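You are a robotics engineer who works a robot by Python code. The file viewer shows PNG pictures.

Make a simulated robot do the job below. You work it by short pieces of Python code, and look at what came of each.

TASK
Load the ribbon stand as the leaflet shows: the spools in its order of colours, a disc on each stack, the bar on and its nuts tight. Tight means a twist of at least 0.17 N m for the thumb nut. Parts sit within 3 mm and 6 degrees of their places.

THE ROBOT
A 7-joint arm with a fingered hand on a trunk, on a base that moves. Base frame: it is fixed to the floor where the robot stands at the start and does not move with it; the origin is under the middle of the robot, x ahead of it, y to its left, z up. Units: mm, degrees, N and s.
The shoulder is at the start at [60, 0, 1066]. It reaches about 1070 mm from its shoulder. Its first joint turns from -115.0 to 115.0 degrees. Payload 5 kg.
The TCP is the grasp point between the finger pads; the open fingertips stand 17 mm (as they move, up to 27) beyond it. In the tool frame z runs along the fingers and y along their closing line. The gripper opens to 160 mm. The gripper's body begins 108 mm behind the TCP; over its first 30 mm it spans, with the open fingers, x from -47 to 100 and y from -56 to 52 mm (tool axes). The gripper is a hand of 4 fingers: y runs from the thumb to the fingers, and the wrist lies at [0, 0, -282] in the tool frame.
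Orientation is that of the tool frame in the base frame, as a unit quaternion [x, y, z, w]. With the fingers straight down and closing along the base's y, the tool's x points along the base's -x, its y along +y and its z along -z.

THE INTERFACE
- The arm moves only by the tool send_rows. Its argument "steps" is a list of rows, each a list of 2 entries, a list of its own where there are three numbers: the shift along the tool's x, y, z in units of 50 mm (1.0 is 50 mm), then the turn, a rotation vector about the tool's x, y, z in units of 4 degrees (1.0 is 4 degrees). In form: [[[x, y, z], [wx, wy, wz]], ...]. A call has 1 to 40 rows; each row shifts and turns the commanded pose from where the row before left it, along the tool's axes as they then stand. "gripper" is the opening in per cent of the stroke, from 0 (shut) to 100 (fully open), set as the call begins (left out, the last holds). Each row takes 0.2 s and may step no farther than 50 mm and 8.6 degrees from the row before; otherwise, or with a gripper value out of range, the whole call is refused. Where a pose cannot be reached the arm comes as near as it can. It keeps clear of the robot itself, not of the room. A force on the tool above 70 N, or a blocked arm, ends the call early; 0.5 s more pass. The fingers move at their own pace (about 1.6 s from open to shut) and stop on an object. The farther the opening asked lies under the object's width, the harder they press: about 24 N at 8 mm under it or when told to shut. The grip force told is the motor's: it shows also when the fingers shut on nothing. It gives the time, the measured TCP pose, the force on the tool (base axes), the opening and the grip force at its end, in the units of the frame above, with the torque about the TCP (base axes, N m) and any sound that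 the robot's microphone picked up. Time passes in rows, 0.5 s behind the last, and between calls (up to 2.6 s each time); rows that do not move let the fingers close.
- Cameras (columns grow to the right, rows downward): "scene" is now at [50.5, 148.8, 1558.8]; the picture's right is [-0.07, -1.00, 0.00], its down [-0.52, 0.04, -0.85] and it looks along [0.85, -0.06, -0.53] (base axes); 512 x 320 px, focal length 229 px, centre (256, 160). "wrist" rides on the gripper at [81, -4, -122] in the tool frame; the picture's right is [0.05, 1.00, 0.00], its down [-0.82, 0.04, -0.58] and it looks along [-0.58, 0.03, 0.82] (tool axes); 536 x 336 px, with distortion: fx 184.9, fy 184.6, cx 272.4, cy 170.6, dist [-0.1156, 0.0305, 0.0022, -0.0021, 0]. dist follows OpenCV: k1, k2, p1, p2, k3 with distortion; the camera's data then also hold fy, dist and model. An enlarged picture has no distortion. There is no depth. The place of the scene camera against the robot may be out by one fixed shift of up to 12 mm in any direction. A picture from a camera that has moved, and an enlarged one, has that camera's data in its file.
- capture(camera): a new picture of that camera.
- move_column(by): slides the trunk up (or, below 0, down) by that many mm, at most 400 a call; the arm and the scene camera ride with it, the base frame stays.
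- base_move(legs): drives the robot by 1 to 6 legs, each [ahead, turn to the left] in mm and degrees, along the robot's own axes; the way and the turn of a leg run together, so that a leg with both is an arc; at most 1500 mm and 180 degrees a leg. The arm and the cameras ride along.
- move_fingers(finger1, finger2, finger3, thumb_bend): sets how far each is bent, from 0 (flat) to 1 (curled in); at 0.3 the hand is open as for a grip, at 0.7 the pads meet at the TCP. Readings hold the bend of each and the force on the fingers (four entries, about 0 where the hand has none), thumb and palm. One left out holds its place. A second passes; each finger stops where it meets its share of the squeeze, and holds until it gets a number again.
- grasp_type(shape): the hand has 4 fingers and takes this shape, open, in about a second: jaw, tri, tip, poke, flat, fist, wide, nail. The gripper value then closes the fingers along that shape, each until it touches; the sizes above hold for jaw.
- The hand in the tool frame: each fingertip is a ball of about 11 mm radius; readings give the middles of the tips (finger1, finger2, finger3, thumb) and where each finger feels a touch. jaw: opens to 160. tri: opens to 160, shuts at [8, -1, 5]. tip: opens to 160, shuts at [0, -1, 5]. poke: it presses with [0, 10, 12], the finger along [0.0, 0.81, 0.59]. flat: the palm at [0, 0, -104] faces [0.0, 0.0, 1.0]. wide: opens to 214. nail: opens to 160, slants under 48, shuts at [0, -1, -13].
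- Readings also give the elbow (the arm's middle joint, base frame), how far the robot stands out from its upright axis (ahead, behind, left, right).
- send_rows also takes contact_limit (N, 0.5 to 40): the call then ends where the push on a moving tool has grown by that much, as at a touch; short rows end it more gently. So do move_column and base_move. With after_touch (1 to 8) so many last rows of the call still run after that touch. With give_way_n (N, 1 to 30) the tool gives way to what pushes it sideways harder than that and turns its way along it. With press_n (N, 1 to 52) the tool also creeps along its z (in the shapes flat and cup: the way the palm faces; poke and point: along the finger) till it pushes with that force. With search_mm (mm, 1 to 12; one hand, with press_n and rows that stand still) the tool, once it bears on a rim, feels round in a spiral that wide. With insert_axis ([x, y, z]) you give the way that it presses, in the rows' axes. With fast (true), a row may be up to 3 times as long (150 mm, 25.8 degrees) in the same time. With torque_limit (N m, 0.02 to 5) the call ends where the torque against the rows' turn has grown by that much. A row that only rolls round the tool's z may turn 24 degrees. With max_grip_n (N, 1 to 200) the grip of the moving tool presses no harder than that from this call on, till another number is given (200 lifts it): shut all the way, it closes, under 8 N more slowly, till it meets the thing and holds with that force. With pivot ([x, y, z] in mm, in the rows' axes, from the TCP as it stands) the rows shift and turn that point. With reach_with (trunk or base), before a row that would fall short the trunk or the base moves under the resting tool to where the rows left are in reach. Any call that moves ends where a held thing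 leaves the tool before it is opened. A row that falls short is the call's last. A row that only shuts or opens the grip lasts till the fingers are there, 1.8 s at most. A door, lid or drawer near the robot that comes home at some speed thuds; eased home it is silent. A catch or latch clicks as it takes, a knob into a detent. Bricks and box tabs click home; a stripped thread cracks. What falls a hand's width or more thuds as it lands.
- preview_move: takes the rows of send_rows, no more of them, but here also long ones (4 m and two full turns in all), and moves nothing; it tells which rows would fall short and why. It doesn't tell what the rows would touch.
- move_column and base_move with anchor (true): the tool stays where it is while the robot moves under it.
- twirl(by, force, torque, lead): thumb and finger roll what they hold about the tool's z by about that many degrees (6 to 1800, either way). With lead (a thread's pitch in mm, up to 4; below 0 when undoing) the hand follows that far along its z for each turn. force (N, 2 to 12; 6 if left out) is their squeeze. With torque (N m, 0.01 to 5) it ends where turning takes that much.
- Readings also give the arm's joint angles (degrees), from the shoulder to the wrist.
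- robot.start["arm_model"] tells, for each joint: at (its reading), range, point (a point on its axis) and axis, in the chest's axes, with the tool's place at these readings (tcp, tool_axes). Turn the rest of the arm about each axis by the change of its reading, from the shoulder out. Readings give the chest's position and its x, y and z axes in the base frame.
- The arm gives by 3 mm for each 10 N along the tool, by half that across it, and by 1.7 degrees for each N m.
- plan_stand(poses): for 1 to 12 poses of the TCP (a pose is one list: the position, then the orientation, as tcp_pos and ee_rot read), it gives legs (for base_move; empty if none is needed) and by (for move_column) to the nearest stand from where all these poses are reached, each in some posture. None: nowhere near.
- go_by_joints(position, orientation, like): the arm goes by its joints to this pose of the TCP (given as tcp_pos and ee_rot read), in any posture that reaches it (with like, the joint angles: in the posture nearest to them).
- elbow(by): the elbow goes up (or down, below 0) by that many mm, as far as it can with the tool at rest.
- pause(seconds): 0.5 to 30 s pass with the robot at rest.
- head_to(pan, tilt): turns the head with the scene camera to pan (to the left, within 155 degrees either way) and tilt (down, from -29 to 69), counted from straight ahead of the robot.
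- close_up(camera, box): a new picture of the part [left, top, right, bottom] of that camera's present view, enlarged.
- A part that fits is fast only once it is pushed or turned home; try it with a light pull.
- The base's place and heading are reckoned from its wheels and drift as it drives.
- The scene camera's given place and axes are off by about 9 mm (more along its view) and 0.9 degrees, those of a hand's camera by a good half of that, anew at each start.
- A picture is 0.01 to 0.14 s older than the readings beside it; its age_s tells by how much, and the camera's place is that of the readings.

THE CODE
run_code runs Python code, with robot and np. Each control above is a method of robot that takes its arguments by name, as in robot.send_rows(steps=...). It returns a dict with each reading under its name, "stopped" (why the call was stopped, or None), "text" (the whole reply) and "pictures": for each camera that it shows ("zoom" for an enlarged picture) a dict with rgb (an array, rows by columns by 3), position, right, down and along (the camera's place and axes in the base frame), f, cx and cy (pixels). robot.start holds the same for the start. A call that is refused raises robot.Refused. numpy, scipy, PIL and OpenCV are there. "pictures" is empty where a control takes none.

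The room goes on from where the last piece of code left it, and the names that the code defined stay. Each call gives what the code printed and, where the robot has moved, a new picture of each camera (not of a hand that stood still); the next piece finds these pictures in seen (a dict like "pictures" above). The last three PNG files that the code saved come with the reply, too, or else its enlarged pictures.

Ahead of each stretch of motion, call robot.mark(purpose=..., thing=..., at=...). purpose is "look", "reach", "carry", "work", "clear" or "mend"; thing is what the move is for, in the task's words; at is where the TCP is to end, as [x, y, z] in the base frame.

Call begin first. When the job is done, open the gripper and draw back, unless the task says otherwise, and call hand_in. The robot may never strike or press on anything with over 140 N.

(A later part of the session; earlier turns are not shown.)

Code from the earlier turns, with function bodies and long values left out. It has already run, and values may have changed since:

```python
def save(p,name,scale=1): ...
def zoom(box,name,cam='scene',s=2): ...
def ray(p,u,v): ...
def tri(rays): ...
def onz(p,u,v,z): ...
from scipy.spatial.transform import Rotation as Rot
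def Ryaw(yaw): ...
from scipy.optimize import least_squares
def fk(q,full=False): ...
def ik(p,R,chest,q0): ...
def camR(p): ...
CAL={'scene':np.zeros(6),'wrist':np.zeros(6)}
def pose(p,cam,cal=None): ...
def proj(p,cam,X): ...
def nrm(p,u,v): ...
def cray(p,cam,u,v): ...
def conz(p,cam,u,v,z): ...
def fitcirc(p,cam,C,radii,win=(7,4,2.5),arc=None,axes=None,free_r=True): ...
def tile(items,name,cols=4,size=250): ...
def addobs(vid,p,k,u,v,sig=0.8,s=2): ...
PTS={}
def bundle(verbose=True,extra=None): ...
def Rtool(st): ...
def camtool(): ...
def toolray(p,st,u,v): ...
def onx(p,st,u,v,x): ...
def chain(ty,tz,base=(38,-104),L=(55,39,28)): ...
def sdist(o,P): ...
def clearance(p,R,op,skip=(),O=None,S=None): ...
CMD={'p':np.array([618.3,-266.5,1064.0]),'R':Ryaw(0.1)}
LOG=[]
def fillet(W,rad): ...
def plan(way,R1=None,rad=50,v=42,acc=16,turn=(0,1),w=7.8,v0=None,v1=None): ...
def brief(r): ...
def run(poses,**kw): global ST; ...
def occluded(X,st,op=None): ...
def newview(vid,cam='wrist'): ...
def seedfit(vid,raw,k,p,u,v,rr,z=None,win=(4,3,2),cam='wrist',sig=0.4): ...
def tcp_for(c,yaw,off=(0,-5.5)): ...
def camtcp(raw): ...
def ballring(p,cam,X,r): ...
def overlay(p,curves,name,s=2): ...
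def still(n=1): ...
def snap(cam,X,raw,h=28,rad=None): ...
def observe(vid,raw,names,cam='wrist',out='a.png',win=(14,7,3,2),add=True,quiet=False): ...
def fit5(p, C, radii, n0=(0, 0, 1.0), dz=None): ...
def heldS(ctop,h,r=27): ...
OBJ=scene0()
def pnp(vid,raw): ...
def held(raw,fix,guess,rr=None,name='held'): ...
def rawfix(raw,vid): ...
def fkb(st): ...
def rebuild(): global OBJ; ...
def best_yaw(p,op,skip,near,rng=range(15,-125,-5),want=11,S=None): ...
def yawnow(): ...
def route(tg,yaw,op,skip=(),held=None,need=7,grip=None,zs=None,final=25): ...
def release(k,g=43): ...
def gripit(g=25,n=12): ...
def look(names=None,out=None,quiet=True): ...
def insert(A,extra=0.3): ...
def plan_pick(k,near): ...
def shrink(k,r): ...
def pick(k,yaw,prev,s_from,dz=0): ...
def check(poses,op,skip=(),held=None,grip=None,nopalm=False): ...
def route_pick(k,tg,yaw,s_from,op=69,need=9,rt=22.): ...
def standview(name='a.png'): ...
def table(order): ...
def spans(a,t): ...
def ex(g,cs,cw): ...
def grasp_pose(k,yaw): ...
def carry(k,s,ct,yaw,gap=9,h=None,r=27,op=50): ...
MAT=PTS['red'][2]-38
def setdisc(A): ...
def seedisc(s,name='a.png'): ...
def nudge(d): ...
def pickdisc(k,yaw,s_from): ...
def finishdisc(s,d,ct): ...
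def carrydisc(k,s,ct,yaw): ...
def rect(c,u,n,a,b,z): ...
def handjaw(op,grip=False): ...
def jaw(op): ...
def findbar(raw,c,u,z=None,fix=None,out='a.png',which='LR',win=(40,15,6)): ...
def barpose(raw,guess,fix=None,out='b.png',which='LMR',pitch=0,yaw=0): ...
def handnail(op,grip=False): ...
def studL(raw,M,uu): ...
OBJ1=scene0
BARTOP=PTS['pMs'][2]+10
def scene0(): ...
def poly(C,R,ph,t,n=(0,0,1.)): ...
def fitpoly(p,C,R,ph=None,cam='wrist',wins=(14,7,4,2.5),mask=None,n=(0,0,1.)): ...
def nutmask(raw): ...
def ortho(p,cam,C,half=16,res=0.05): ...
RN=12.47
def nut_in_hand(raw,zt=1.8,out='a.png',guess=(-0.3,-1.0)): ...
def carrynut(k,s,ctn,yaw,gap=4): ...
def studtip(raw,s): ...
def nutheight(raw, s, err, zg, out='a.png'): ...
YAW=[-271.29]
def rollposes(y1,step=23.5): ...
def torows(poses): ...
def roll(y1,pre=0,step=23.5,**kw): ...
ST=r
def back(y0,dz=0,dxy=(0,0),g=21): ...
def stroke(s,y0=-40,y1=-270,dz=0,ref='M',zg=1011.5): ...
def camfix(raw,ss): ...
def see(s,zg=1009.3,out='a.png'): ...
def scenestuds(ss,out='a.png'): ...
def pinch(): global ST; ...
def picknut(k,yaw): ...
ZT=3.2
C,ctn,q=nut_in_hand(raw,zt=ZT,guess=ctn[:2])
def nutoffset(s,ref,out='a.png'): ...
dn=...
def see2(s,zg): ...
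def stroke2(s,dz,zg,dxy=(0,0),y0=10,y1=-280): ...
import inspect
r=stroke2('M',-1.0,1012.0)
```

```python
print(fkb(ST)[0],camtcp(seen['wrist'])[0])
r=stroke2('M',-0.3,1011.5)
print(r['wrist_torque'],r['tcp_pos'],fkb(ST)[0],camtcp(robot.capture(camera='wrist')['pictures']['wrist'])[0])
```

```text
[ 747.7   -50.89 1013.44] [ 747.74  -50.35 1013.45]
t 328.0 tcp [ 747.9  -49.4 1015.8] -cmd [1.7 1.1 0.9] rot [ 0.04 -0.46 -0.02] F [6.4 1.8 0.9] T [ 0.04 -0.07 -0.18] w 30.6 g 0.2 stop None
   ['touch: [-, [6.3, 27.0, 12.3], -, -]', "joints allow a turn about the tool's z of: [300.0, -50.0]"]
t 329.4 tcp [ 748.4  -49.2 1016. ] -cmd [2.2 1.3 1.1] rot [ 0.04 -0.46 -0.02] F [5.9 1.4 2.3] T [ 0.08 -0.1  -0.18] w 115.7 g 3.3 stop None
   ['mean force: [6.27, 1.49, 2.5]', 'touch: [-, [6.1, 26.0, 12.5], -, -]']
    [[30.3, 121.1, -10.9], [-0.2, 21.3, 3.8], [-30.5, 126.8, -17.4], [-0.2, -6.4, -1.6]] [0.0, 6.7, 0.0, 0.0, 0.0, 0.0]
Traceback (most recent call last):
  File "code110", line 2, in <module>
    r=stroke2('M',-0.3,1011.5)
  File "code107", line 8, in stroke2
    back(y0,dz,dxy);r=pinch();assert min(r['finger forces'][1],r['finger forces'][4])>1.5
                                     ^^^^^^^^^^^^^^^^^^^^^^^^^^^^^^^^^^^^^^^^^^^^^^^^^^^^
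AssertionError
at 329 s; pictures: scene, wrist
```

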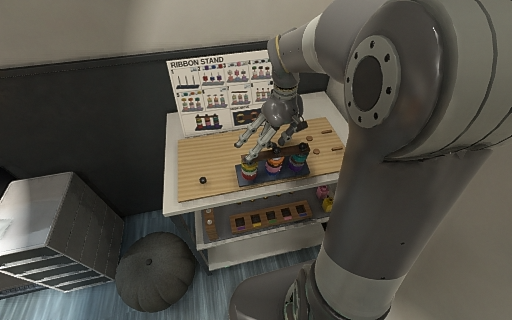

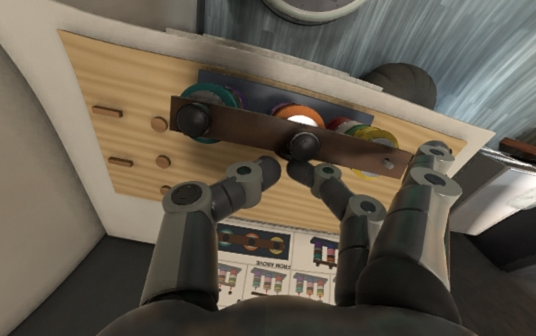

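```python
print(ST['text'])
for l in LOG[-4:]: print(l[0],{k:l[2].get(k) for k in ['tcp_pos','wrist_force','wrist_torque','touch','fingertips','finger forces']})
zoom([215,125,335,200],'a.png','scene');zoom([160,60,430,230],'b.png','wrist')
```

```text
clock: 329.4
tcp_pos: [748.4, -49.2, 1016.0]
ee_rot: [-0.087, 0.996, 0.0, 0.004]
wrist_force: [5.9, 1.4, 2.3]
mean force: [6.27, 1.49, 2.5]
wrist_torque: [0.08, -0.1, -0.18]
gripper_width: 115.7
gripper_force: 3.3
shape: fingers
bend: [0.04, 0.66, 0.0, 0.72]
finger forces: [0.0, 6.7, 0.0, 0.0, 0.0, 0.0]
fingertips: [[30.3, 121.1, -10.9], [-0.2, 21.3, 3.8], [-30.5, 126.8, -17.4], [-0.2, -6.4, -1.6]]
touch: [-, [6.1, 26.0, 12.5], -, -]
joint angles: [18.4, 6.0, 12.4, 112.1, -21.4, 72.5, -125.4]
elbow: [379.7, -14.9, 1447.2]
trunk travel left (down, up): [-675.0, 315.0]
robot x, y, heading: [239.7, 1.4, -0.0]
stands out: [564.0, 302.0, 345.0, 345.0]
chest position: [242.9, 1.7, 1066.4]
chest axes: [[1.0, 0.0026, -0.0005], [-0.0026, 1.0, -0.0002], [0.0005, 0.0002, 1.0]]
head pan, tilt: [-14.1, 49.9]
[ 746.24  -50.47 1016.16] {'tcp_pos': [747.6, -51.1, 1015.0], 'wrist_force': [4.4, -0.3, 1.0], 'wrist_torque': [0.0, 0.02, 0.0], 'touch': [None, [-0.5, 14.1, 6.2], None, [0.5, -11.2, 1.8]], 'fingertips': [[30.3, 125.6, -16.6], [0.0, 21.7, 6.2], [-30.4, 127.2, -16.9], [-0.4, -22.4, 1.8]], 'finger forces': [0.0, 3.3, 0.0, 0.0, 8.0, 0.0]}
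[ 746.24  -50.47 1015.16] {'tcp_pos': [745.2, -50.0, 1013.6], 'wrist_force': [0.7, 0.9, -0.2], 'wrist_torque': [-0.02, 0.0, 0.01], 'touch': None, 'fingertips': [[30.2, 125.9, -14.8], [0.6, 26.7, 6.2], [-29.2, 125.0, -14.4], [0.4, -28.6, 4.6]], 'finger forces': [0.0, 0.0, 0.0, 0.1, 0.0, 0.0]}
[ 746.24  -50.47 1015.16] {'tcp_pos': [746.6, -49.8, 1012.2], 'wrist_force': [1.8, -1.8, 0.8], 'wrist_torque': [-0.01, 0.06, 0.01], 'touch': [None, [-0.1, 14.5, 6.3], None, [0.7, -11.1, 2.6]], 'fingertips': [[29.8, 126.1, -16.0], [0.5, 22.1, 5.7], [-30.2, 126.3, -15.3], [-0.3, -21.2, 2.6]], 'finger forces': [0.0, 3.9, 0.0, 0.1, 6.5, 0.0]}
[ 746.24  -50.47 1014.86] {'tcp_pos': [747.9, -49.4, 1015.8], 'wrist_force': [6.4, 1.8, 0.9], 'wrist_torque': [0.04, -0.07, -0.18], 'touch': [None, [6.3, 27.0, 12.3], None, None], 'fingertips': [[30.5, 118.9, -10.2], [-0.2, 21.3, 3.8], [-29.5, 119.1, -10.1], [0.5, -22.6, 2.4]], 'finger forces': [0.1, 6.2, 0.0, 0.1, 0.0, 0.0]}
at 329 s; pictures: a.png, b.png
```

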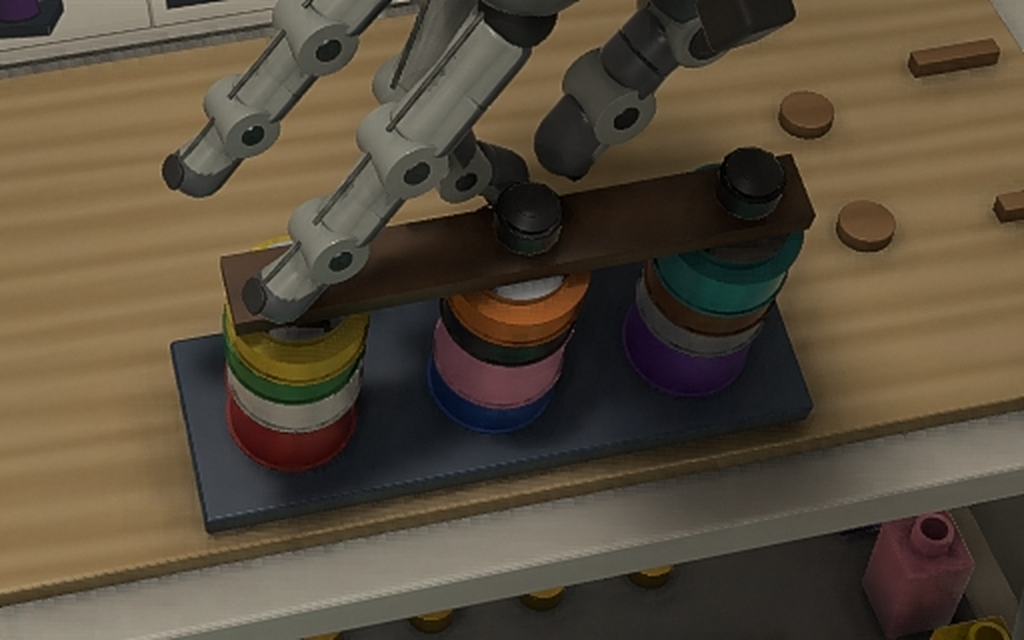

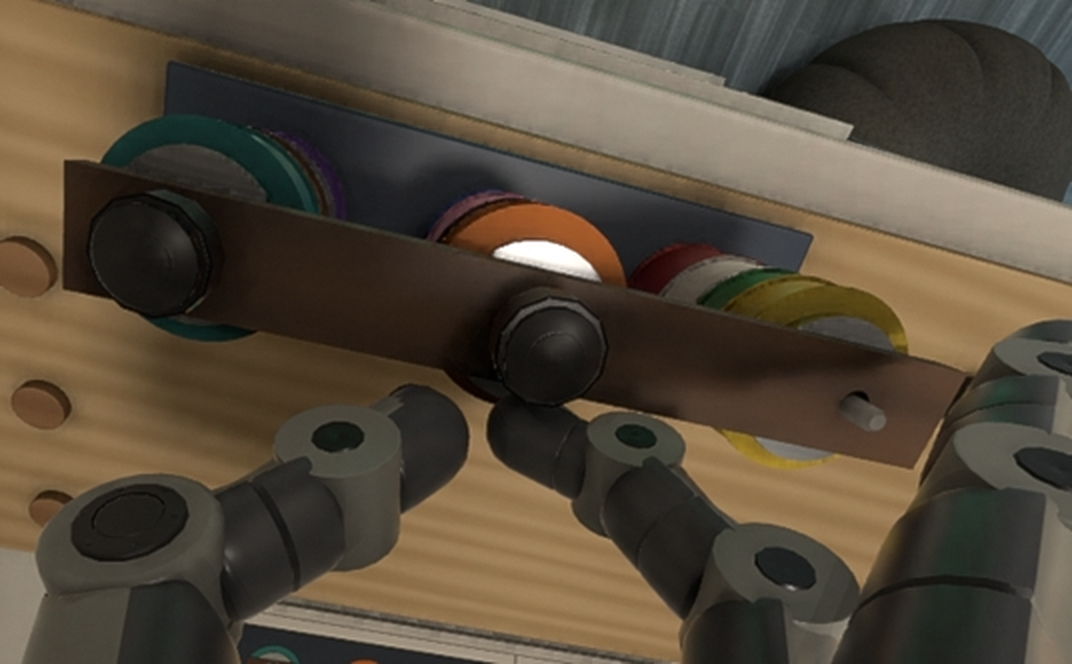

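```python
qs=robot.close_up(camera='scene',box=[225,135,321,195])['pictures']['zoom'];qs['fix']=np.r_[CAL['shift'],0,0,0]
qw=robot.close_up(camera='wrist',box=[160,60,430,230])['pictures']['zoom']
print(qs['rgb'].shape,qw['rgb'].shape)
ub_=(PTS['pLt']-PTS['pRt']);ub_[2]=0;ub_/=np.linalg.norm(ub_);nb_=np.array([ub_[1],-ub_[0],0]);print(ub_,nb_)
C0=np.r_[PTS['pMt'][:2],MAT]
print([( (PTS[k]-C0)@nb_,(PTS[k]-C0)@ub_) for k in ('bBL','bBR')])
def boxe(hx,hy,z0,z1):
    E=[];t=np.linspace(0,1,25)[:,None]
    cs=[(-hx,-hy),(hx,-hy),(hx,hy),(-hx,hy)]
    for i in range(4):
        a=np.array(cs[i]);b=np.array(cs[(i+1)%4])
        E.append(np.c_[a+(b-a)*t,np.full(25,z1)])
    return np.concatenate(E)
def tobase(L,th=0,sh=(0,0,0),yw=0,hx=40.3):
    P=np.array(L,float)-[-hx,0,0];P=Rot.from_euler('y',-th,degrees=True).apply(P)+[-hx,0,0];P=Rot.from_euler('z',yw,degrees=True).apply(P)
    return C0+P[:,0:1]*nb_+P[:,1:2]*ub_+P[:,2:3]*np.array([0,0,1.])+np.array(sh)
Lm=np.r_[boxe(40.3,129.2,0,877-MAT),boxe(15,105,0,BARTOP-MAT)]
overlay(qs,[proj(qs,'scene',tobase(Lm,10))],'a.png');overlay(qw,[proj(qw,'wrist',tobase(Lm,10))],'b.png')
```

```text
(320, 512, 3) (332, 536, 3)
[0.02 1.   0.  ] [ 1.   -0.02  0.  ]
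[(np.float64(40.494441794536186), np.float64(129.0211683254897)), (np.float64(40.06744335551225), np.float64(-129.31935622958954))]
at 329 s; pictures: a.png, b.png
```

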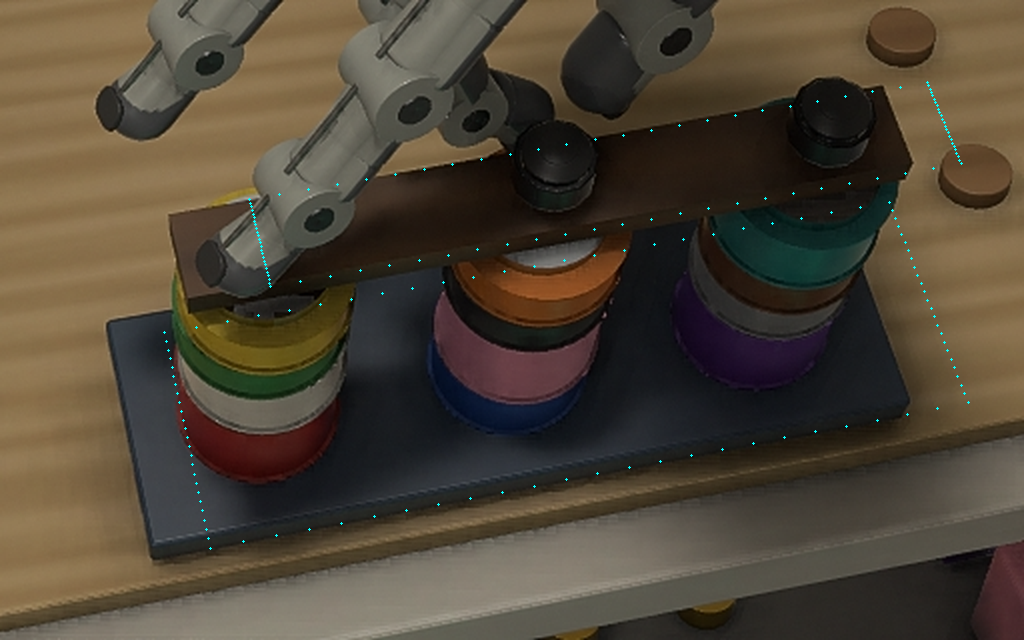

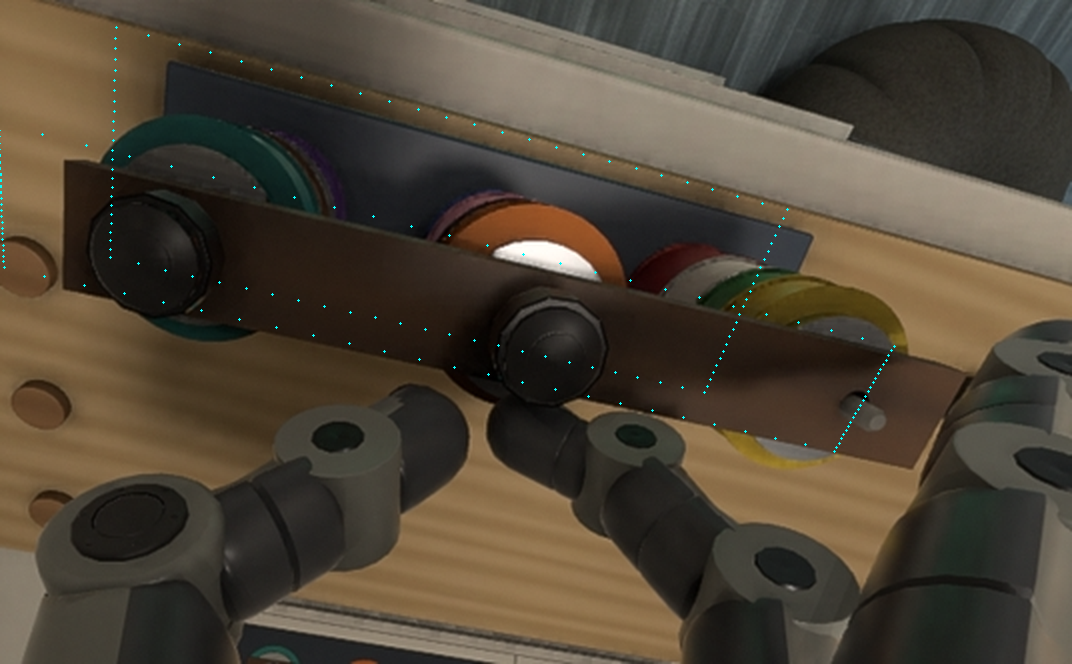

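```python
hb_=877-MAT;ht_=BARTOP-MAT
def model(x):
    th,sx,sy,yw,bl,bw,fz=x
    S=[((40.3,129.2,hb_),(107,322)),((-40.3,129.2,hb_),(150,544)),((-40.3,-129.2,hb_),(909,401)),((bw,bl,ht_),(169,215)),((-bw,bl,ht_),(187,297)),((bw,-bl,ht_),(883,87)),((-bw,-bl,ht_),(912,160))]
    Wp=[((-40.3,-129.2,hb_),(168,61)),((-40.3,129.2,hb_),(812,234)),((-bw,-bl,ht_),(65,160)),((bw,-bl,ht_),(63,288)),((-bw,bl,ht_),(968,378)),((bw,bl,ht_),(911,468)),((0,85.1,1004.8-MAT),(877,421))]
    res=[]
    for L,q,cam,wt in ((S,qs,'scene',1.),(Wp,qw,'wrist',1.)):
        P=tobase([a for a,b in L],th,(sx,sy,0),yw);res.append(wt*(proj(q,cam,P)-np.array([b for a,b in L])/2).ravel())
    return np.concatenate(res+[[fz]])
o_=least_squares(model,[8,0,19,0,105,14,0]);print(o_.x.round(2),np.round(o_.fun,1))
TH,SX,SY,YW,BL,BW,_=o_.x
Lm=np.r_[boxe(40.3,129.2,0,hb_),boxe(BW,BL,0,ht_)]
overlay(qs,[proj(qs,'scene',tobase(Lm,TH,(SX,SY,0),YW))],'a.png');overlay(qw,[proj(qw,'wrist',tobase(Lm,TH,(SX,SY,0),YW))],'b.png')
pt,Rt_=fkb(ST)[:2];Rt_=Rot.from_quat(ST['ee_rot'])
for nm,t_ in (('touch',ST['touch'][1]),('f2',ST['fingertips'][1]),('th',ST['fingertips'][3]),('f1',ST['fingertips'][0]),('f3',ST['fingertips'][2])): print(nm,pt+Rt_.apply(t_))
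for th in (TH,TH/2,0): print(th,tobase([(BW,5,ht_),(0,0,ht_+19.5)],th,(SX,SY,0),YW).round(1).tolist())
```

```text
[ 11.99   7.3   18.11   0.18 110.1   13.59   0.  ] [ 0.3  1.7  1.   0.   0.3 -2.   1.  -1.9  0.9 -2.5  1.4 -0.7  1.6  0.5  0.9  1.   3.6  0.5 -0.  -0.1  0.4 -1.1 -0.6 -0.2  0.5  1.3  3.   0.9  0. ]
touch [ 737.22  -24.65 1002.85]
f2 [ 744.17  -28.19 1011.6 ]
th [ 748.93  -55.48 1017.02]
f1 [ 696.71   64.8  1025.99]
f3 [ 755.55   80.95 1032.97]
11.985632601326557 [[738.5, -27.1, 1001.8], [721.0, -31.7, 1018.1]]
5.992816300663279 [[753.1, -27.3, 998.4], [737.4, -32.0, 1016.4]]
0 [[767.2, -27.6, 993.5], [753.5, -32.4, 1013.0]]
at 329 s; pictures: a.png, b.png
```

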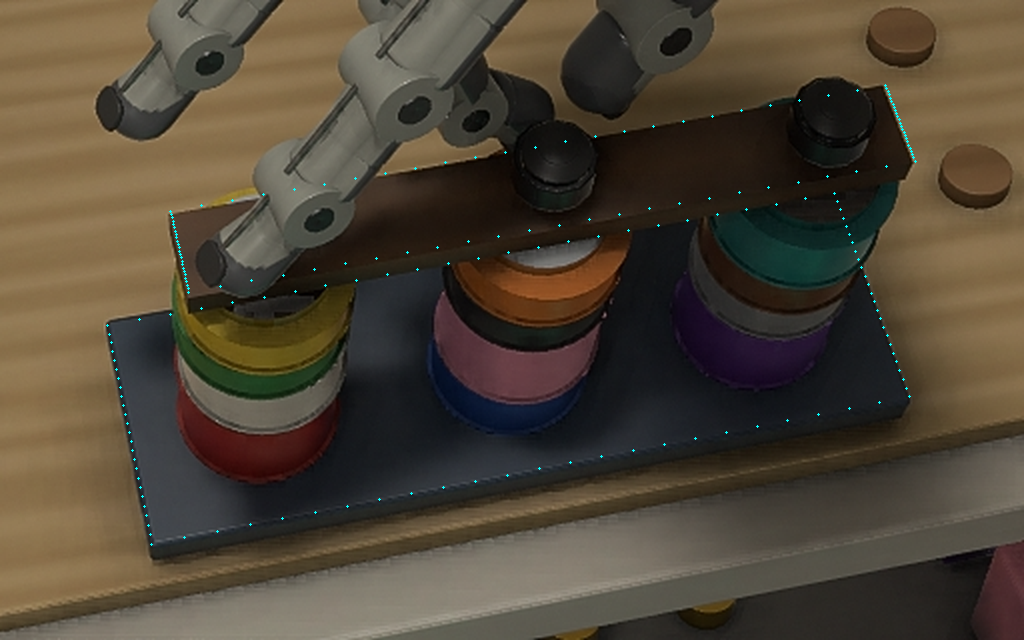

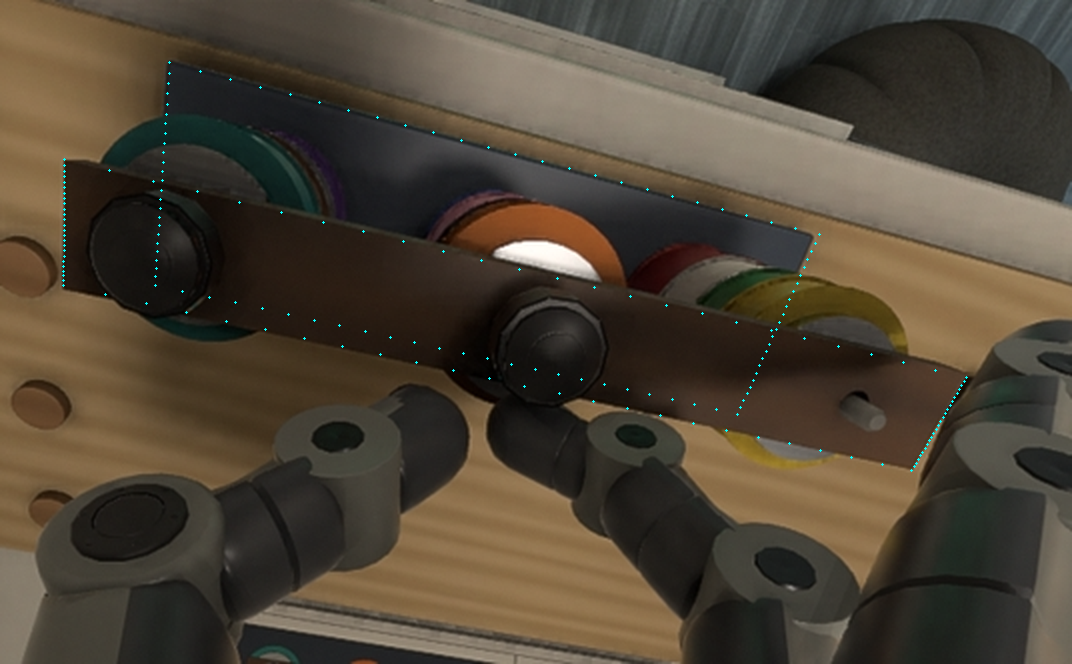

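```python
p0=CMD['p'].copy();e=lambda th:tobase([(BW,5,ht_)],th,(SX,SY,0),YW)[0]
w_=np.r_[0.4,0.8,np.ones(7)*1.25,1.1,0.9,0.7,0.55,0.45,0.4];fr=np.cumsum(w_)/w_.sum()
ps=[(p0+e(TH*(1-f))-e(TH)+[4.5*f,0,0],CMD['R']) for f in fr]
ps+=[(ps[-1][0]+[d,0,0],CMD['R']) for d in (1,2,3,4)]
print(np.array([p for p,_ in ps]).round(1).tolist())
robot.mark(purpose='mend',thing='ribbon stand',at=[float(x) for x in ps[-1][0]])
r=run(ps);print(r['text'])
```

```text
[[747.2, -50.5, 1014.7], [749.1, -50.5, 1014.4], [752.2, -50.6, 1013.9], [755.2, -50.6, 1013.3], [758.1, -50.7, 1012.6], [761.1, -50.7, 1011.9], [764.1, -50.8, 1011.2], [767.0, -50.8, 1010.4], [770.0, -50.9, 1009.6], [772.5, -50.9, 1008.8], [774.6, -51.0, 1008.2], [776.3, -51.0, 1007.7], [777.5, -51.0, 1007.2], [778.6, -51.0, 1006.9], [779.5, -51.0, 1006.6], [780.5, -51.0, 1006.6], [781.5, -51.0, 1006.6], [782.5, -51.0, 1006.6], [783.5, -51.0, 1006.6]]
t 333.7 tcp [ 783.   -52.5 1005.3] -cmd [-0.5 -1.5 -1.3] rot [ 0.03 -0.34 -0.13] F [ 0.1  0.4 -0.6] T [0.   0.   0.05] w 94.0 g 0.0 stop None
   ["joints allow a turn about the tool's z of: [300.0, -50.0]"]
clock: 333.7
tcp_pos: [783.0, -52.5, 1005.3]
ee_rot: [-0.086, 0.996, 0.0, 0.003]
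wrist_force: [0.1, 0.4, -0.6]
wrist_torque: [0.0, 0.0, 0.05]
gripper_width: 94.0
gripper_force: 0.0
shape: fingers
bend: [0.14, 0.64, 0.03, 0.79]
finger forces: [0.0, 0.1, 0.1, 0.0, 0.1, 0.0]
fingertips: [[30.3, 109.3, -1.9], [-0.8, 22.5, 5.3], [-30.5, 124.2, -14.1], [0.2, 4.3, -4.9]]
joint angles: [17.4, 11.7, 12.3, 106.6, -23.1, 72.8, -124.1]
elbow: [416.1, -26.1, 1438.1]
joints allow a turn about the tool's z of: [300.0, -50.0]
trunk travel left (down, up): [-675.0, 315.0]
robot x, y, heading: [239.7, 1.4, -0.0]
stands out: [599.0, 302.0, 345.0, 345.0]
chest position: [242.4, 1.5, 1066.4]
chest axes: [[1.0, 0.0025, 0.0], [-0.0025, 1.0, 0.0], [0.0, 0.0, 1.0]]
head pan, tilt: [-14.1, 49.9]
at 334 s; pictures: scene, wrist
```

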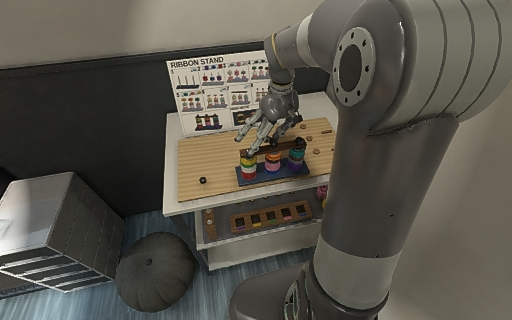

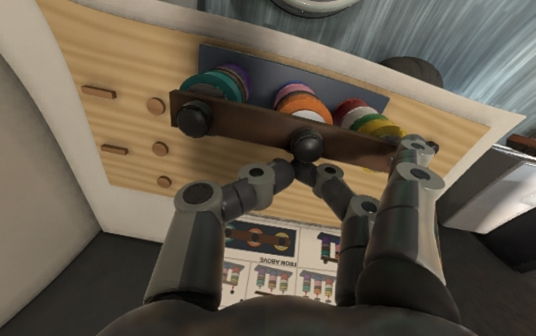

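```python
qs=robot.close_up(camera='scene',box=[225,130,321,190])['pictures']['zoom'];qs['fix']=np.r_[CAL['shift'],0,0,0]
qw=robot.close_up(camera='wrist',box=[160,35,430,205])['pictures']['zoom']
overlay(qs,[proj(qs,'scene',tobase(Lm,0,(SX,SY,0),YW))],'a.png');overlay(qw,[proj(qw,'wrist',tobase(Lm,0,(SX,SY,0),YW))],'b.png')
```

```text
at 334 s; pictures: a.png, b.png
```

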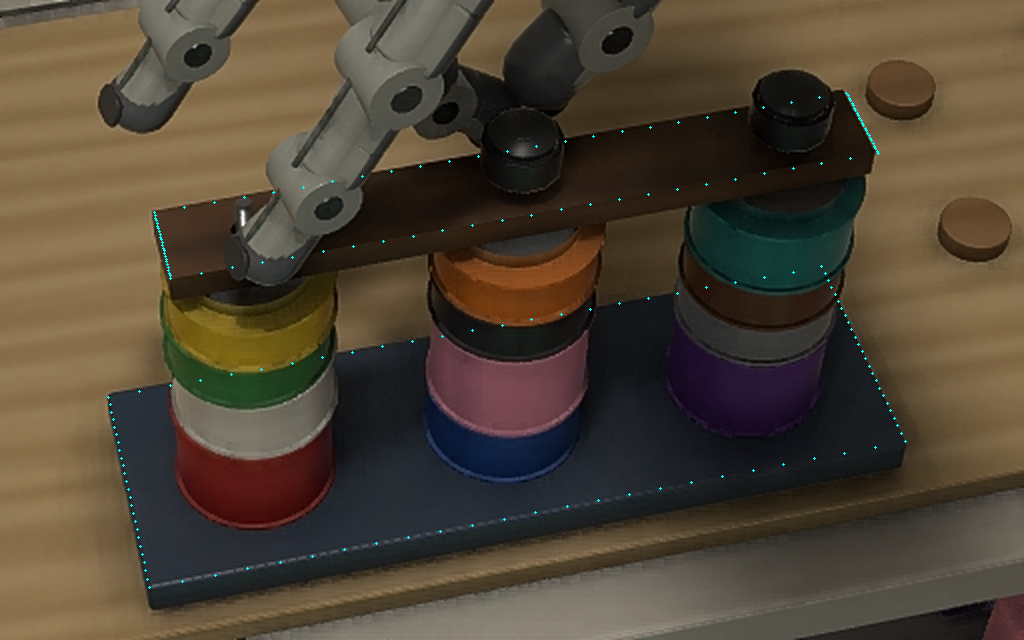

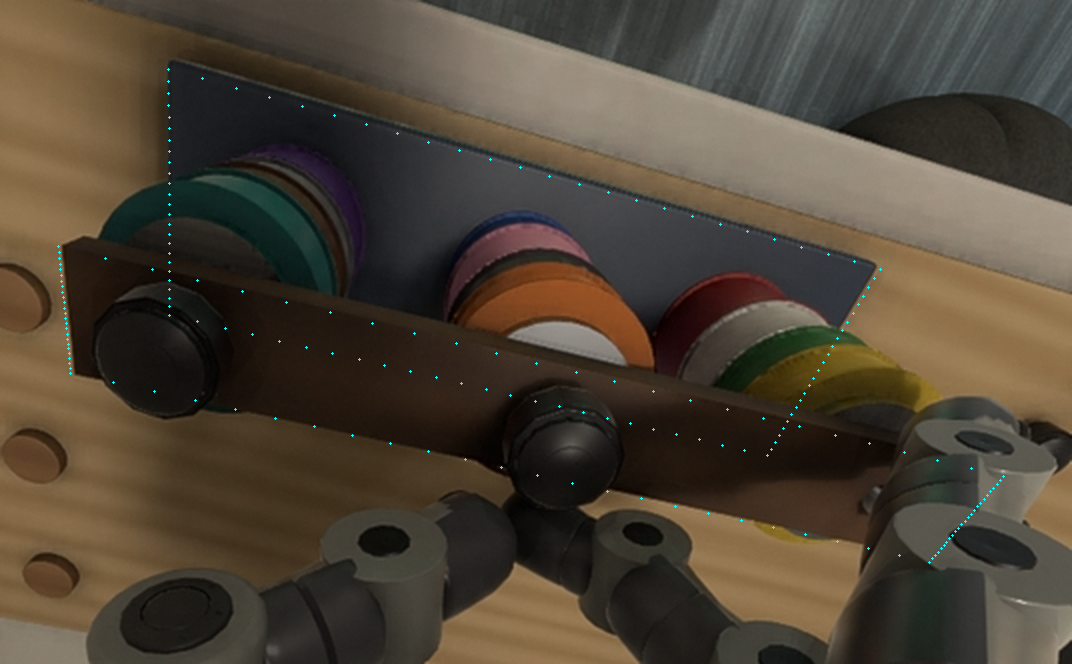

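```python
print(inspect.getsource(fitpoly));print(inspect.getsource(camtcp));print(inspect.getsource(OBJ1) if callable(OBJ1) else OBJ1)
def model(x):
    th,sx,sy,yw=x;bl,bw=110,13.7
    S=[((40.3,129.2,hb_),(107,395)),((-40.3,129.2,hb_),(149,588)),((-40.3,-129.2,hb_),(904,443)),((bw,bl,ht_),(153,212)),((-bw,bl,ht_),(170,280)),((bw,-bl,ht_),(845,91)),((-bw,-bl,ht_),(873,151)),((0,85.1,1004.8-MAT),(242,209))]
    Wp=[((-40.3,-129.2,hb_),(169,63)),((-40.3,129.2,hb_),(874,266)),((-bw,-bl,ht_),(62,245)),((bw,-bl,ht_),(75,374))]
    res=[]
    for L,q,cam,wt in ((S,qs,'scene',1.),(Wp,qw,'wrist',1.)):
        P=tobase([a for a,b in L],th,(sx,sy,0),yw);res.append(wt*(proj(q,cam,P)-np.array([b for a,b in L])/2).ravel())
    return np.concatenate(res)
o_=least_squares(model,[0,7,18,0]);print(o_.x.round(2),np.round(o_.fun,1))
o_=least_squares(lambda x:model([0,*x]),[7,18,0]);print(o_.x.round(2),np.round(o_.fun,1))
print(tobase([(0,y,1004.8-MAT) for y in (85.1,0,-85.1)],0,(o_.x[0],o_.x[1],0),o_.x[2]))
raw=robot.capture(camera='wrist')['pictures']['wrist'];print(camtcp(raw)[0],fkb(ST)[0])
for s,z,nm in (('R',1009.3,'a.png'),('M',1011.5,'b.png')):
    G=tobase([(0,{'M':0,'R':-85.1}[s],z-MAT)],0,(o_.x[0],o_.x[1],0),o_.x[2])[0];q=snap('wrist',G,raw)
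    ft=fitpoly(q,G,RN,wins=(22,10,5,2.5));print(s,ft['C'],ft['R'],np.degrees(ft['ph']),ft['inl']);overlay(q,ft['rings'],nm)
```

```text
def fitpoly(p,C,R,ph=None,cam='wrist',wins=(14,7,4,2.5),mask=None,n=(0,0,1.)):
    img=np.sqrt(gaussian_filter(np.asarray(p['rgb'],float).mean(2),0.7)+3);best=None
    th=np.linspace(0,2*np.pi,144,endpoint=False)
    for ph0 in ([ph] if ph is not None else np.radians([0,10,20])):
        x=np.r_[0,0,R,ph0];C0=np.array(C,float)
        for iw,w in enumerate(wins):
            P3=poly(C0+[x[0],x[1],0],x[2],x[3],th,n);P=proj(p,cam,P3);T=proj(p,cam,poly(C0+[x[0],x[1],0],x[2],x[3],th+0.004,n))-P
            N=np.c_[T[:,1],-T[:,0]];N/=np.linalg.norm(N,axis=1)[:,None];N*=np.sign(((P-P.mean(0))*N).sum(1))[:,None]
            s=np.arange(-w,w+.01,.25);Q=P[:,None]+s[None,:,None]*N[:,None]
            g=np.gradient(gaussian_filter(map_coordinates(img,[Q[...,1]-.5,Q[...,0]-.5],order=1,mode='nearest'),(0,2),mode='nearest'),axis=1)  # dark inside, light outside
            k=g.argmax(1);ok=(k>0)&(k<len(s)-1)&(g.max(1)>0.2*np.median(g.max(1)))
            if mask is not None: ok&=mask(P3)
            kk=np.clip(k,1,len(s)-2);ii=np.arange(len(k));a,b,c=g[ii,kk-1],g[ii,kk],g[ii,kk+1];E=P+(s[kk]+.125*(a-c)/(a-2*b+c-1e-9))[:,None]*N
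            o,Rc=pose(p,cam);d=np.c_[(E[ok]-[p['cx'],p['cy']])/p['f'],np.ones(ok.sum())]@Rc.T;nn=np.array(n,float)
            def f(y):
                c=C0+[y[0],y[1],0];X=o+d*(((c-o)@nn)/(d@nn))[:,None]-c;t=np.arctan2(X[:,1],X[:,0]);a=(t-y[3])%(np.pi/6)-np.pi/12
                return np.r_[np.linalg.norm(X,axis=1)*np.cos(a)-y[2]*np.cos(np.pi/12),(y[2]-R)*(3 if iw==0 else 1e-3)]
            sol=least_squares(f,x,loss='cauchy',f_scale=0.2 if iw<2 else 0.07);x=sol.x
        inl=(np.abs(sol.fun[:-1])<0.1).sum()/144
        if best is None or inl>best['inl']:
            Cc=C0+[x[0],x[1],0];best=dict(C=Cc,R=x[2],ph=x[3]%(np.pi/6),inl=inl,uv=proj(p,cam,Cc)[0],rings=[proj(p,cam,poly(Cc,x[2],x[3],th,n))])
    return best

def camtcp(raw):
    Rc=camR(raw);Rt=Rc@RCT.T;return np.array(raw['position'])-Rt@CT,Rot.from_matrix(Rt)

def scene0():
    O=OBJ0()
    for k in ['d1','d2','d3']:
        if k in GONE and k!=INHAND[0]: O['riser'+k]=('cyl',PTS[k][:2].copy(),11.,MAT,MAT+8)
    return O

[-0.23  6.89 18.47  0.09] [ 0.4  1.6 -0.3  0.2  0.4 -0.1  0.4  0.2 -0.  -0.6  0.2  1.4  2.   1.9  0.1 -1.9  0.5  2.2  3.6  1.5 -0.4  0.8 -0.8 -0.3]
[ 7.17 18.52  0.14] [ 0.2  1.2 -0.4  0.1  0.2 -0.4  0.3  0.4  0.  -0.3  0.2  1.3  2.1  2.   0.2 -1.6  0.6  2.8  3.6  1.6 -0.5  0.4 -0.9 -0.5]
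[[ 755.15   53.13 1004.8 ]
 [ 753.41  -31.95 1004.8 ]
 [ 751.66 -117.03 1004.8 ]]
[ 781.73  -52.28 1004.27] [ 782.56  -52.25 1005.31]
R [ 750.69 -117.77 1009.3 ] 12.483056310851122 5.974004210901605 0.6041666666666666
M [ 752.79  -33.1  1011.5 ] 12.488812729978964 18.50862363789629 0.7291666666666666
at 334 s; pictures: a.png, b.png
```

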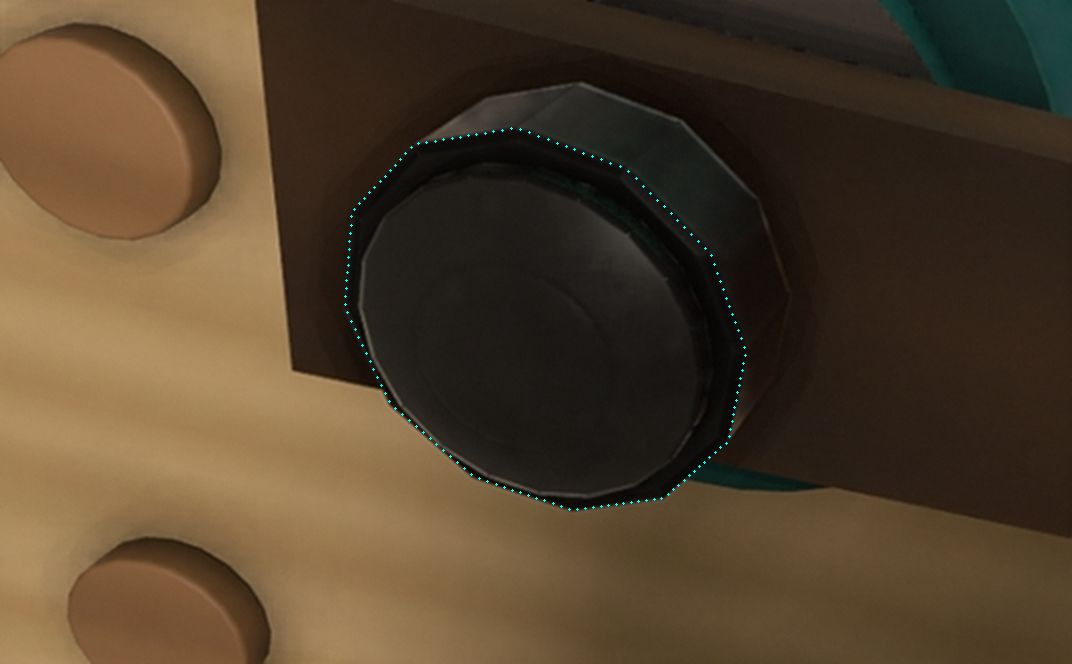

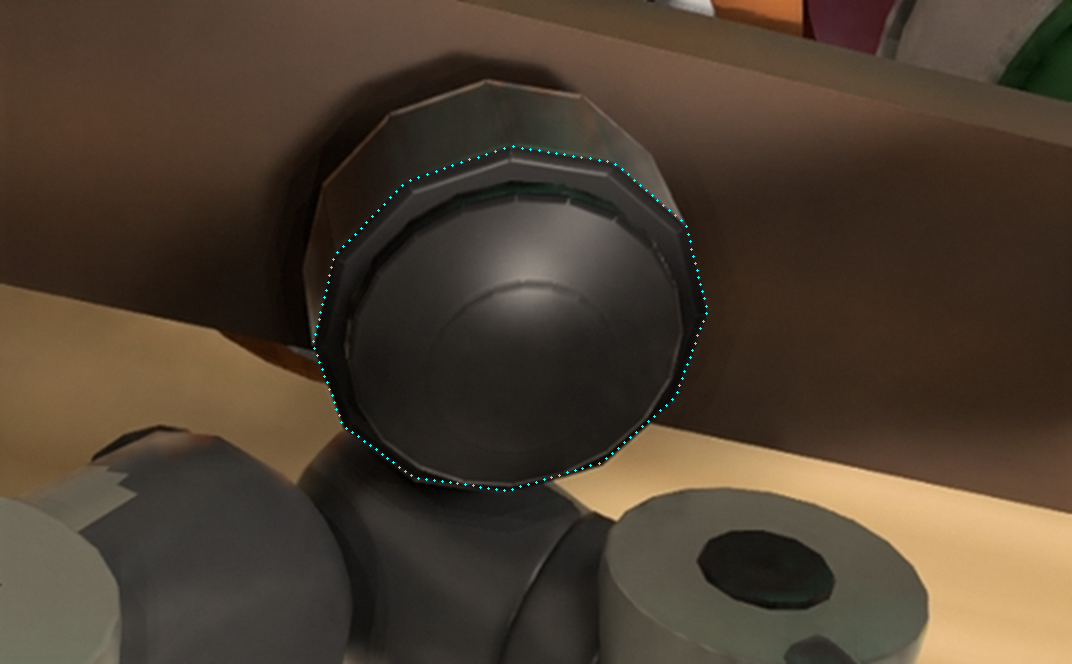

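```python
PTS0={k:v.copy() for k,v in PTS.items()}
def shiftstand(d):
    for k in ['bBL','bBR']+['p'+s+t for s in 'LMR' for t in 'bst']: PTS[k]=PTS[k]+np.r_[d[0],d[1],0]
shiftstand((7.2,17.9));rebuild();print({k:v for k,v in OBJ.items()})
p0=CMD['p'].copy();tg=np.r_[PTS['pMt'][:2],1016.6]
robot.mark(purpose='mend',thing='thumb nut',at=[float(x) for x in tg])
r=run([(p0+[0.5,0,z],CMD['R']) for z in (4,11,19)])
ps=plan([np.r_[p0[:2]+[0.5,0],1037],np.r_[tg[:2],1037],tg],10,rad=[10,14],v=10,acc=5,v0=6,v1=2)
print(np.array([p for p,_ in ps]).round(0).tolist())
r=run(ps,gripper=26,max_grip_n=8);YAW[0]=10;print(r['fingertips'],r['finger forces'],r['shape'])
```

```text
{'nut1': ('cyl', array([762.15, 198.64]), 12.0, np.float64(860.710620841088), np.float64(882.710620841088)), 'pinL': ('cyl', array([755.38,  52.56]), 6.0, np.float64(860.710620841088), np.float64(1006.787998545472)), 'pinM': ('cyl', array([753.34, -32.53]), 6.0, np.float64(860.710620841088), np.float64(1006.7605793606741)), 'pinR': ('cyl', array([ 751.32, -117.61]), 6.0, np.float64(860.710620841088), np.float64(1006.7112901467881)), 'base': ('box', array([753.34, -32.53]), (41, 130), np.float64(860.710620841088), np.float64(877.0973767579252), np.float64(-0.023836569030481834)), 'rest0': ('box', array([ 791.11, -331.01]), (5, 21), np.float64(860.710620841088), np.float64(868.710620841088), np.float64(-0.023836569030481834)), 'rest1': ('box', array([ 891.17, -333.82]), (5, 21), np.float64(860.710620841088), np.float64(868.710620841088), np.float64(-0.023836569030481834)), 'riserd1': ('cyl', array([ 796.91, -246.95]), 11.0, np.float64(860.710620841088), np.float64(868.710620841088)), 'riserd2': ('cyl', array([ 871.99, -248.66]), 11.0, np.float64(860.710620841088), np.float64(868.710620841088)), 'riserd3': ('cyl',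 array([ 947.05, -250.34]), 11.0, np.float64(860.710620841088), np.float64(868.710620841088)), 'topbar': ('box', array([753.38, -32.54]), (14.5, 110), np.float64(860.710620841088), np.float64(993.5377736708062), np.float64(-0.023836569030481834)), 'nutonR': ('cyl', array([ 751.48, -117.71]), 12.5, np.float64(860.710620841088), 1014.0), 'stackL': ('cyl', array([755.38,  52.56]), 28.0, np.float64(860.710620841088), np.float64(981.710620841088)), 'stackM': ('cyl', array([753.34, -32.53]), 28.0, np.float64(860.710620841088), np.float64(981.710620841088)), 'stackR': ('cyl', array([ 751.32, -117.61]), 28.0, np.float64(860.710620841088), np.float64(981.710620841088))}
t 334.8 tcp [ 784.9  -51.8 1024.2] -cmd [ 0.9 -0.8 -1.4] rot [ 0.03 -0.34 -0.13] F [-0.3 -0.2  0. ] T [ 0.03 -0.04 -0.01] w 98.8 g 0.1 stop None
   ["joints allow a turn about the tool's z of: [300.0, -50.0]"]
[[783.0, -50.0, 1033.0], [775.0, -46.0, 1037.0], [767.0, -41.0, 1037.0], [759.0, -36.0, 1035.0], [754.0, -33.0, 1028.0], [753.0, -33.0, 1020.0], [753.0, -33.0, 1017.0]]
t 336.5 tcp [ 753.   -32.9 1016.2] -cmd [-0.4 -0.3 -0.4] rot [ 0.02 -0.23 -0.13] F [0.2 0.7 0.8] T [ 0.   -0.01 -0.02] w 41.5 g 0.1 stop None
   ["joints allow a turn about the tool's z of: [300.0, -50.0]"]
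[[29.1, 123.1, -13.3], [-0.8, 31.1, 6.1], [-30.4, 124.6, -15.9], [0.0, -33.1, 3.8]] [0.0, 0.0, 0.1, 0.0, 0.0, 0.0] tip
at 337 s; pictures: scene, wrist
```

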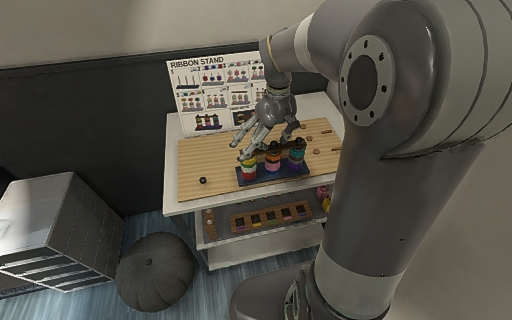

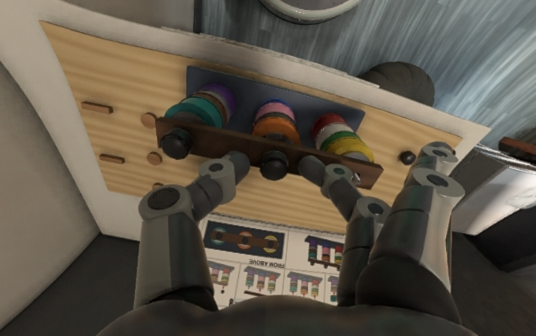

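```python
raw=robot.capture(camera='wrist')['pictures']['wrist'];pc_,Rc2=camtcp(raw);print(pc_,fkb(ST)[0])
it=studtip(raw,'L');print(it[1]['C'],it[1]['inl'],it[1]['r'],PTS['pLt'])
G=np.r_[PTS['pRt'][:2],1009.3];q=snap('wrist',G,raw);ft=fitpoly(q,G,RN,wins=(22,10,5,2.5));print('R',ft['C'],ft['R'],np.degrees(ft['ph']),ft['inl'])
for z in (1011,1012,1013):
    G=np.r_[PTS['pMt'][:2],z];q=snap('wrist',G,raw);ft=fitpoly(q,G,RN,wins=(22,10,5,2.5));print('M',ft['C'],ft['R'],np.degrees(ft['ph']),ft['inl'])
overlay(q,ft['rings'],'a.png')
zoom([150,50,400,205],'b.png','wrist')
```

```text
[ 753.09  -32.15 1014.57] [ 752.57  -33.04 1014.51]
[ 756.34   53.07 1004.79] 0.8888888888888888 [2.] [ 755.38   52.48 1004.79]
R [ 752.3  -117.51 1009.3 ] 12.525196455372932 5.920781576696913 0.6666666666666666
M [ 754.91  -32.   1011.  ] 12.616998091431183 18.127695343732118 0.6736111111111112
M [ 754.23  -32.14 1012.  ] 12.525283487018653 18.157014208721556 0.6597222222222222
M [ 753.58  -32.28 1013.  ] 12.428435679831297 17.943761422677415 0.6736111111111112
at 337 s; pictures: a.png, b.png
```

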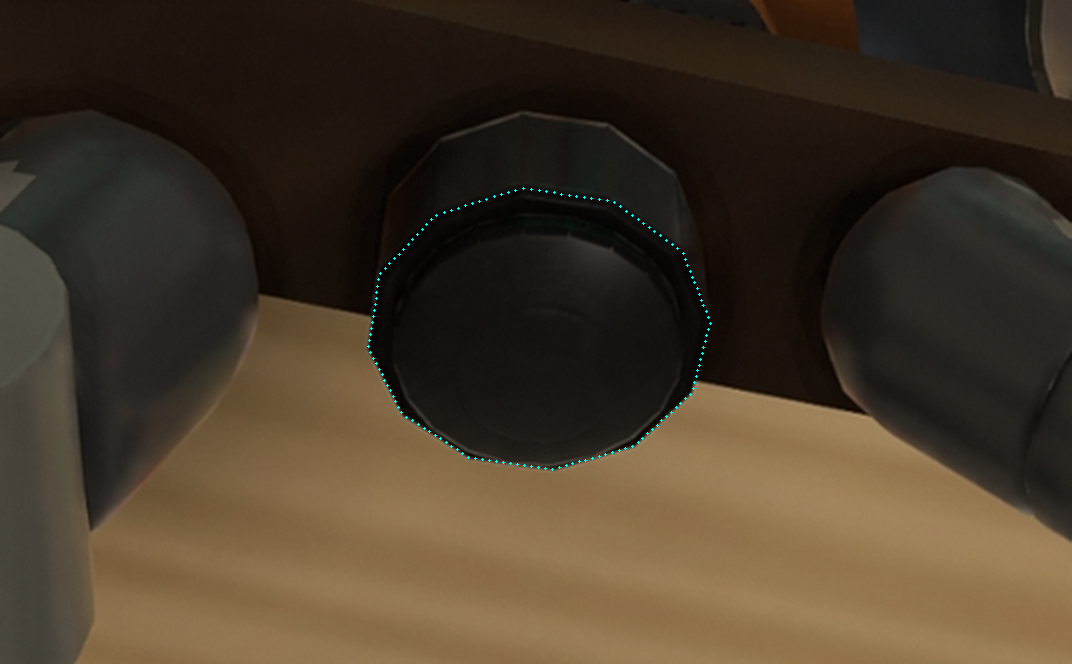

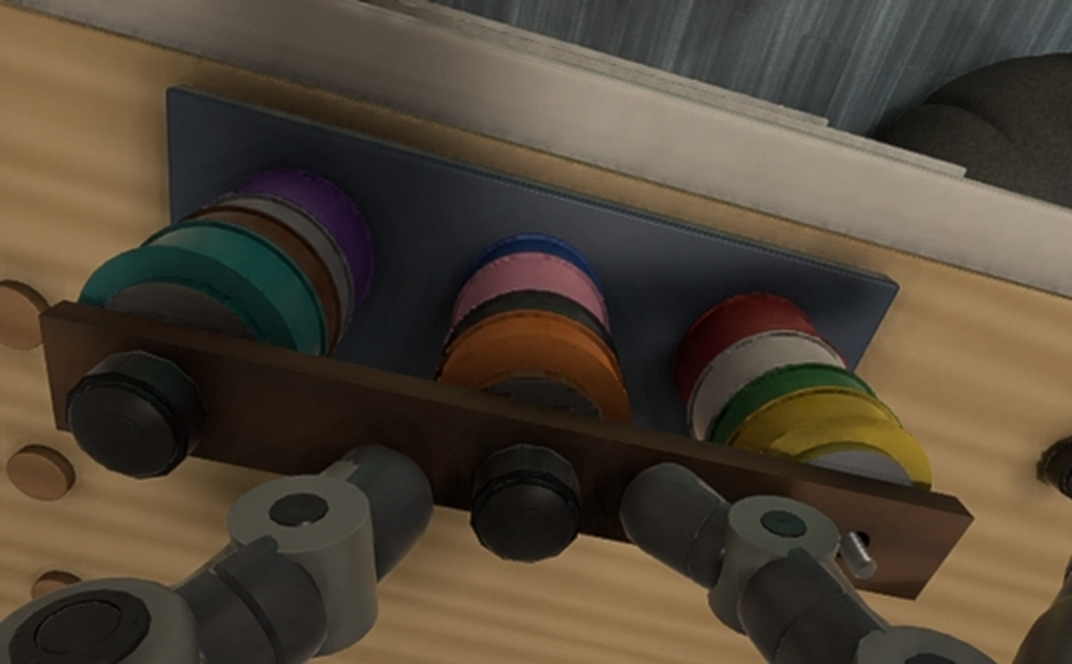

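```python
shiftstand((0.4,0));rebuild()
def letgo(g=25):
    r=run(still(1),gripper=g);t=r['fingertips'];print('   open',t[1],t[3],r['finger forces'])
    assert t[1][1]>26.5 and t[3][1]<-27.5 and max(r['finger forces'])<0.8 and np.linalg.norm(r['wrist_force'])<3.5
def back2(y0,d=(0,0,0)):
    letgo();ps=[(CMD['p']+np.array(d),CMD['R'])] if any(d) else []
    sv=CMD['p'].copy();CMD['p']=sv+np.array(d);ps=ps+rollposes(y0);CMD['p']=sv
    r=run(ps,torque_limit=0.09);assert r['stopped'] is None and max(r['finger forces'])<0.8;YAW[0]=y0;return r
def fwd(s,zg,y1=-280):
    r=pinch();assert min(r['finger forces'][1],r['finger forces'][4])>1.5
    r=roll(y1,torque_limit=0.055);see2(s,zg);print('   fk',fkb(ST)[0].round(1));return r
robot.mark(purpose='work',thing='thumb nut',at=[float(x) for x in CMD['p']])
r=fwd('M',1011.0)
```

```text
t 337.8 tcp [ 751.7  -33.5 1015.5] -cmd [-1.7 -0.9 -1.1] rot [ 0.03 -0.34 -0.13] F [ 0.8 -2.7  0.2] T [ 0.03  0.01 -0.01] w 128.3 g 4.3 stop None
   ['mean force: [0.22, -1.58, -0.16]', 'touch: [-, [0.3, 14.1, 5.1], -, [-0.2, -11.4, 1.7]]']
    [[29.9, 118.4, -8.8], [-0.4, 21.9, 5.2], [-29.5, 123.8, -13.6], [-0.1, -22.0, 1.7]] [0.1, 3.0, 0.1, 0.1, 6.1, 0.1]
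t 341.1 tcp [ 754.8  -34.  1014.2] -cmd [ 1.4 -1.4 -2.4] rot [ 0.05 -0.41 -0.3 ] F [ 5.5 -0.2  0. ] T [0.03 0.01 0.03] w 125.1 g 4.7 stop None
   ['touch: [-, [-0.3, 12.9, 4.3], -, [-0.2, -12.0, 3.4]]', "joints allow a turn about the tool's z of: [10.0, -340.0]"]
   yaw -280 J [-2.3, 6.6, -7.3, 111.3, -19.2, 72.7, 164.8] ff [0.1, 2.2, 0.0, 0.0, 6.5, 0.0] tips [[29.9, 114.0, -5.9], [-0.4, 21.9, 5.2], [-29.5, 123.8, -13.6], [-0.1, -22.0, 1.7]]
rim z 1009.96 gap to bar 0.02 side [ 0.44 -0.06] R 12.53 ph 2.6 0.4
   fk [ 753.9  -33.  1015.2]
at 341 s; pictures: scene, wrist, a.png
```

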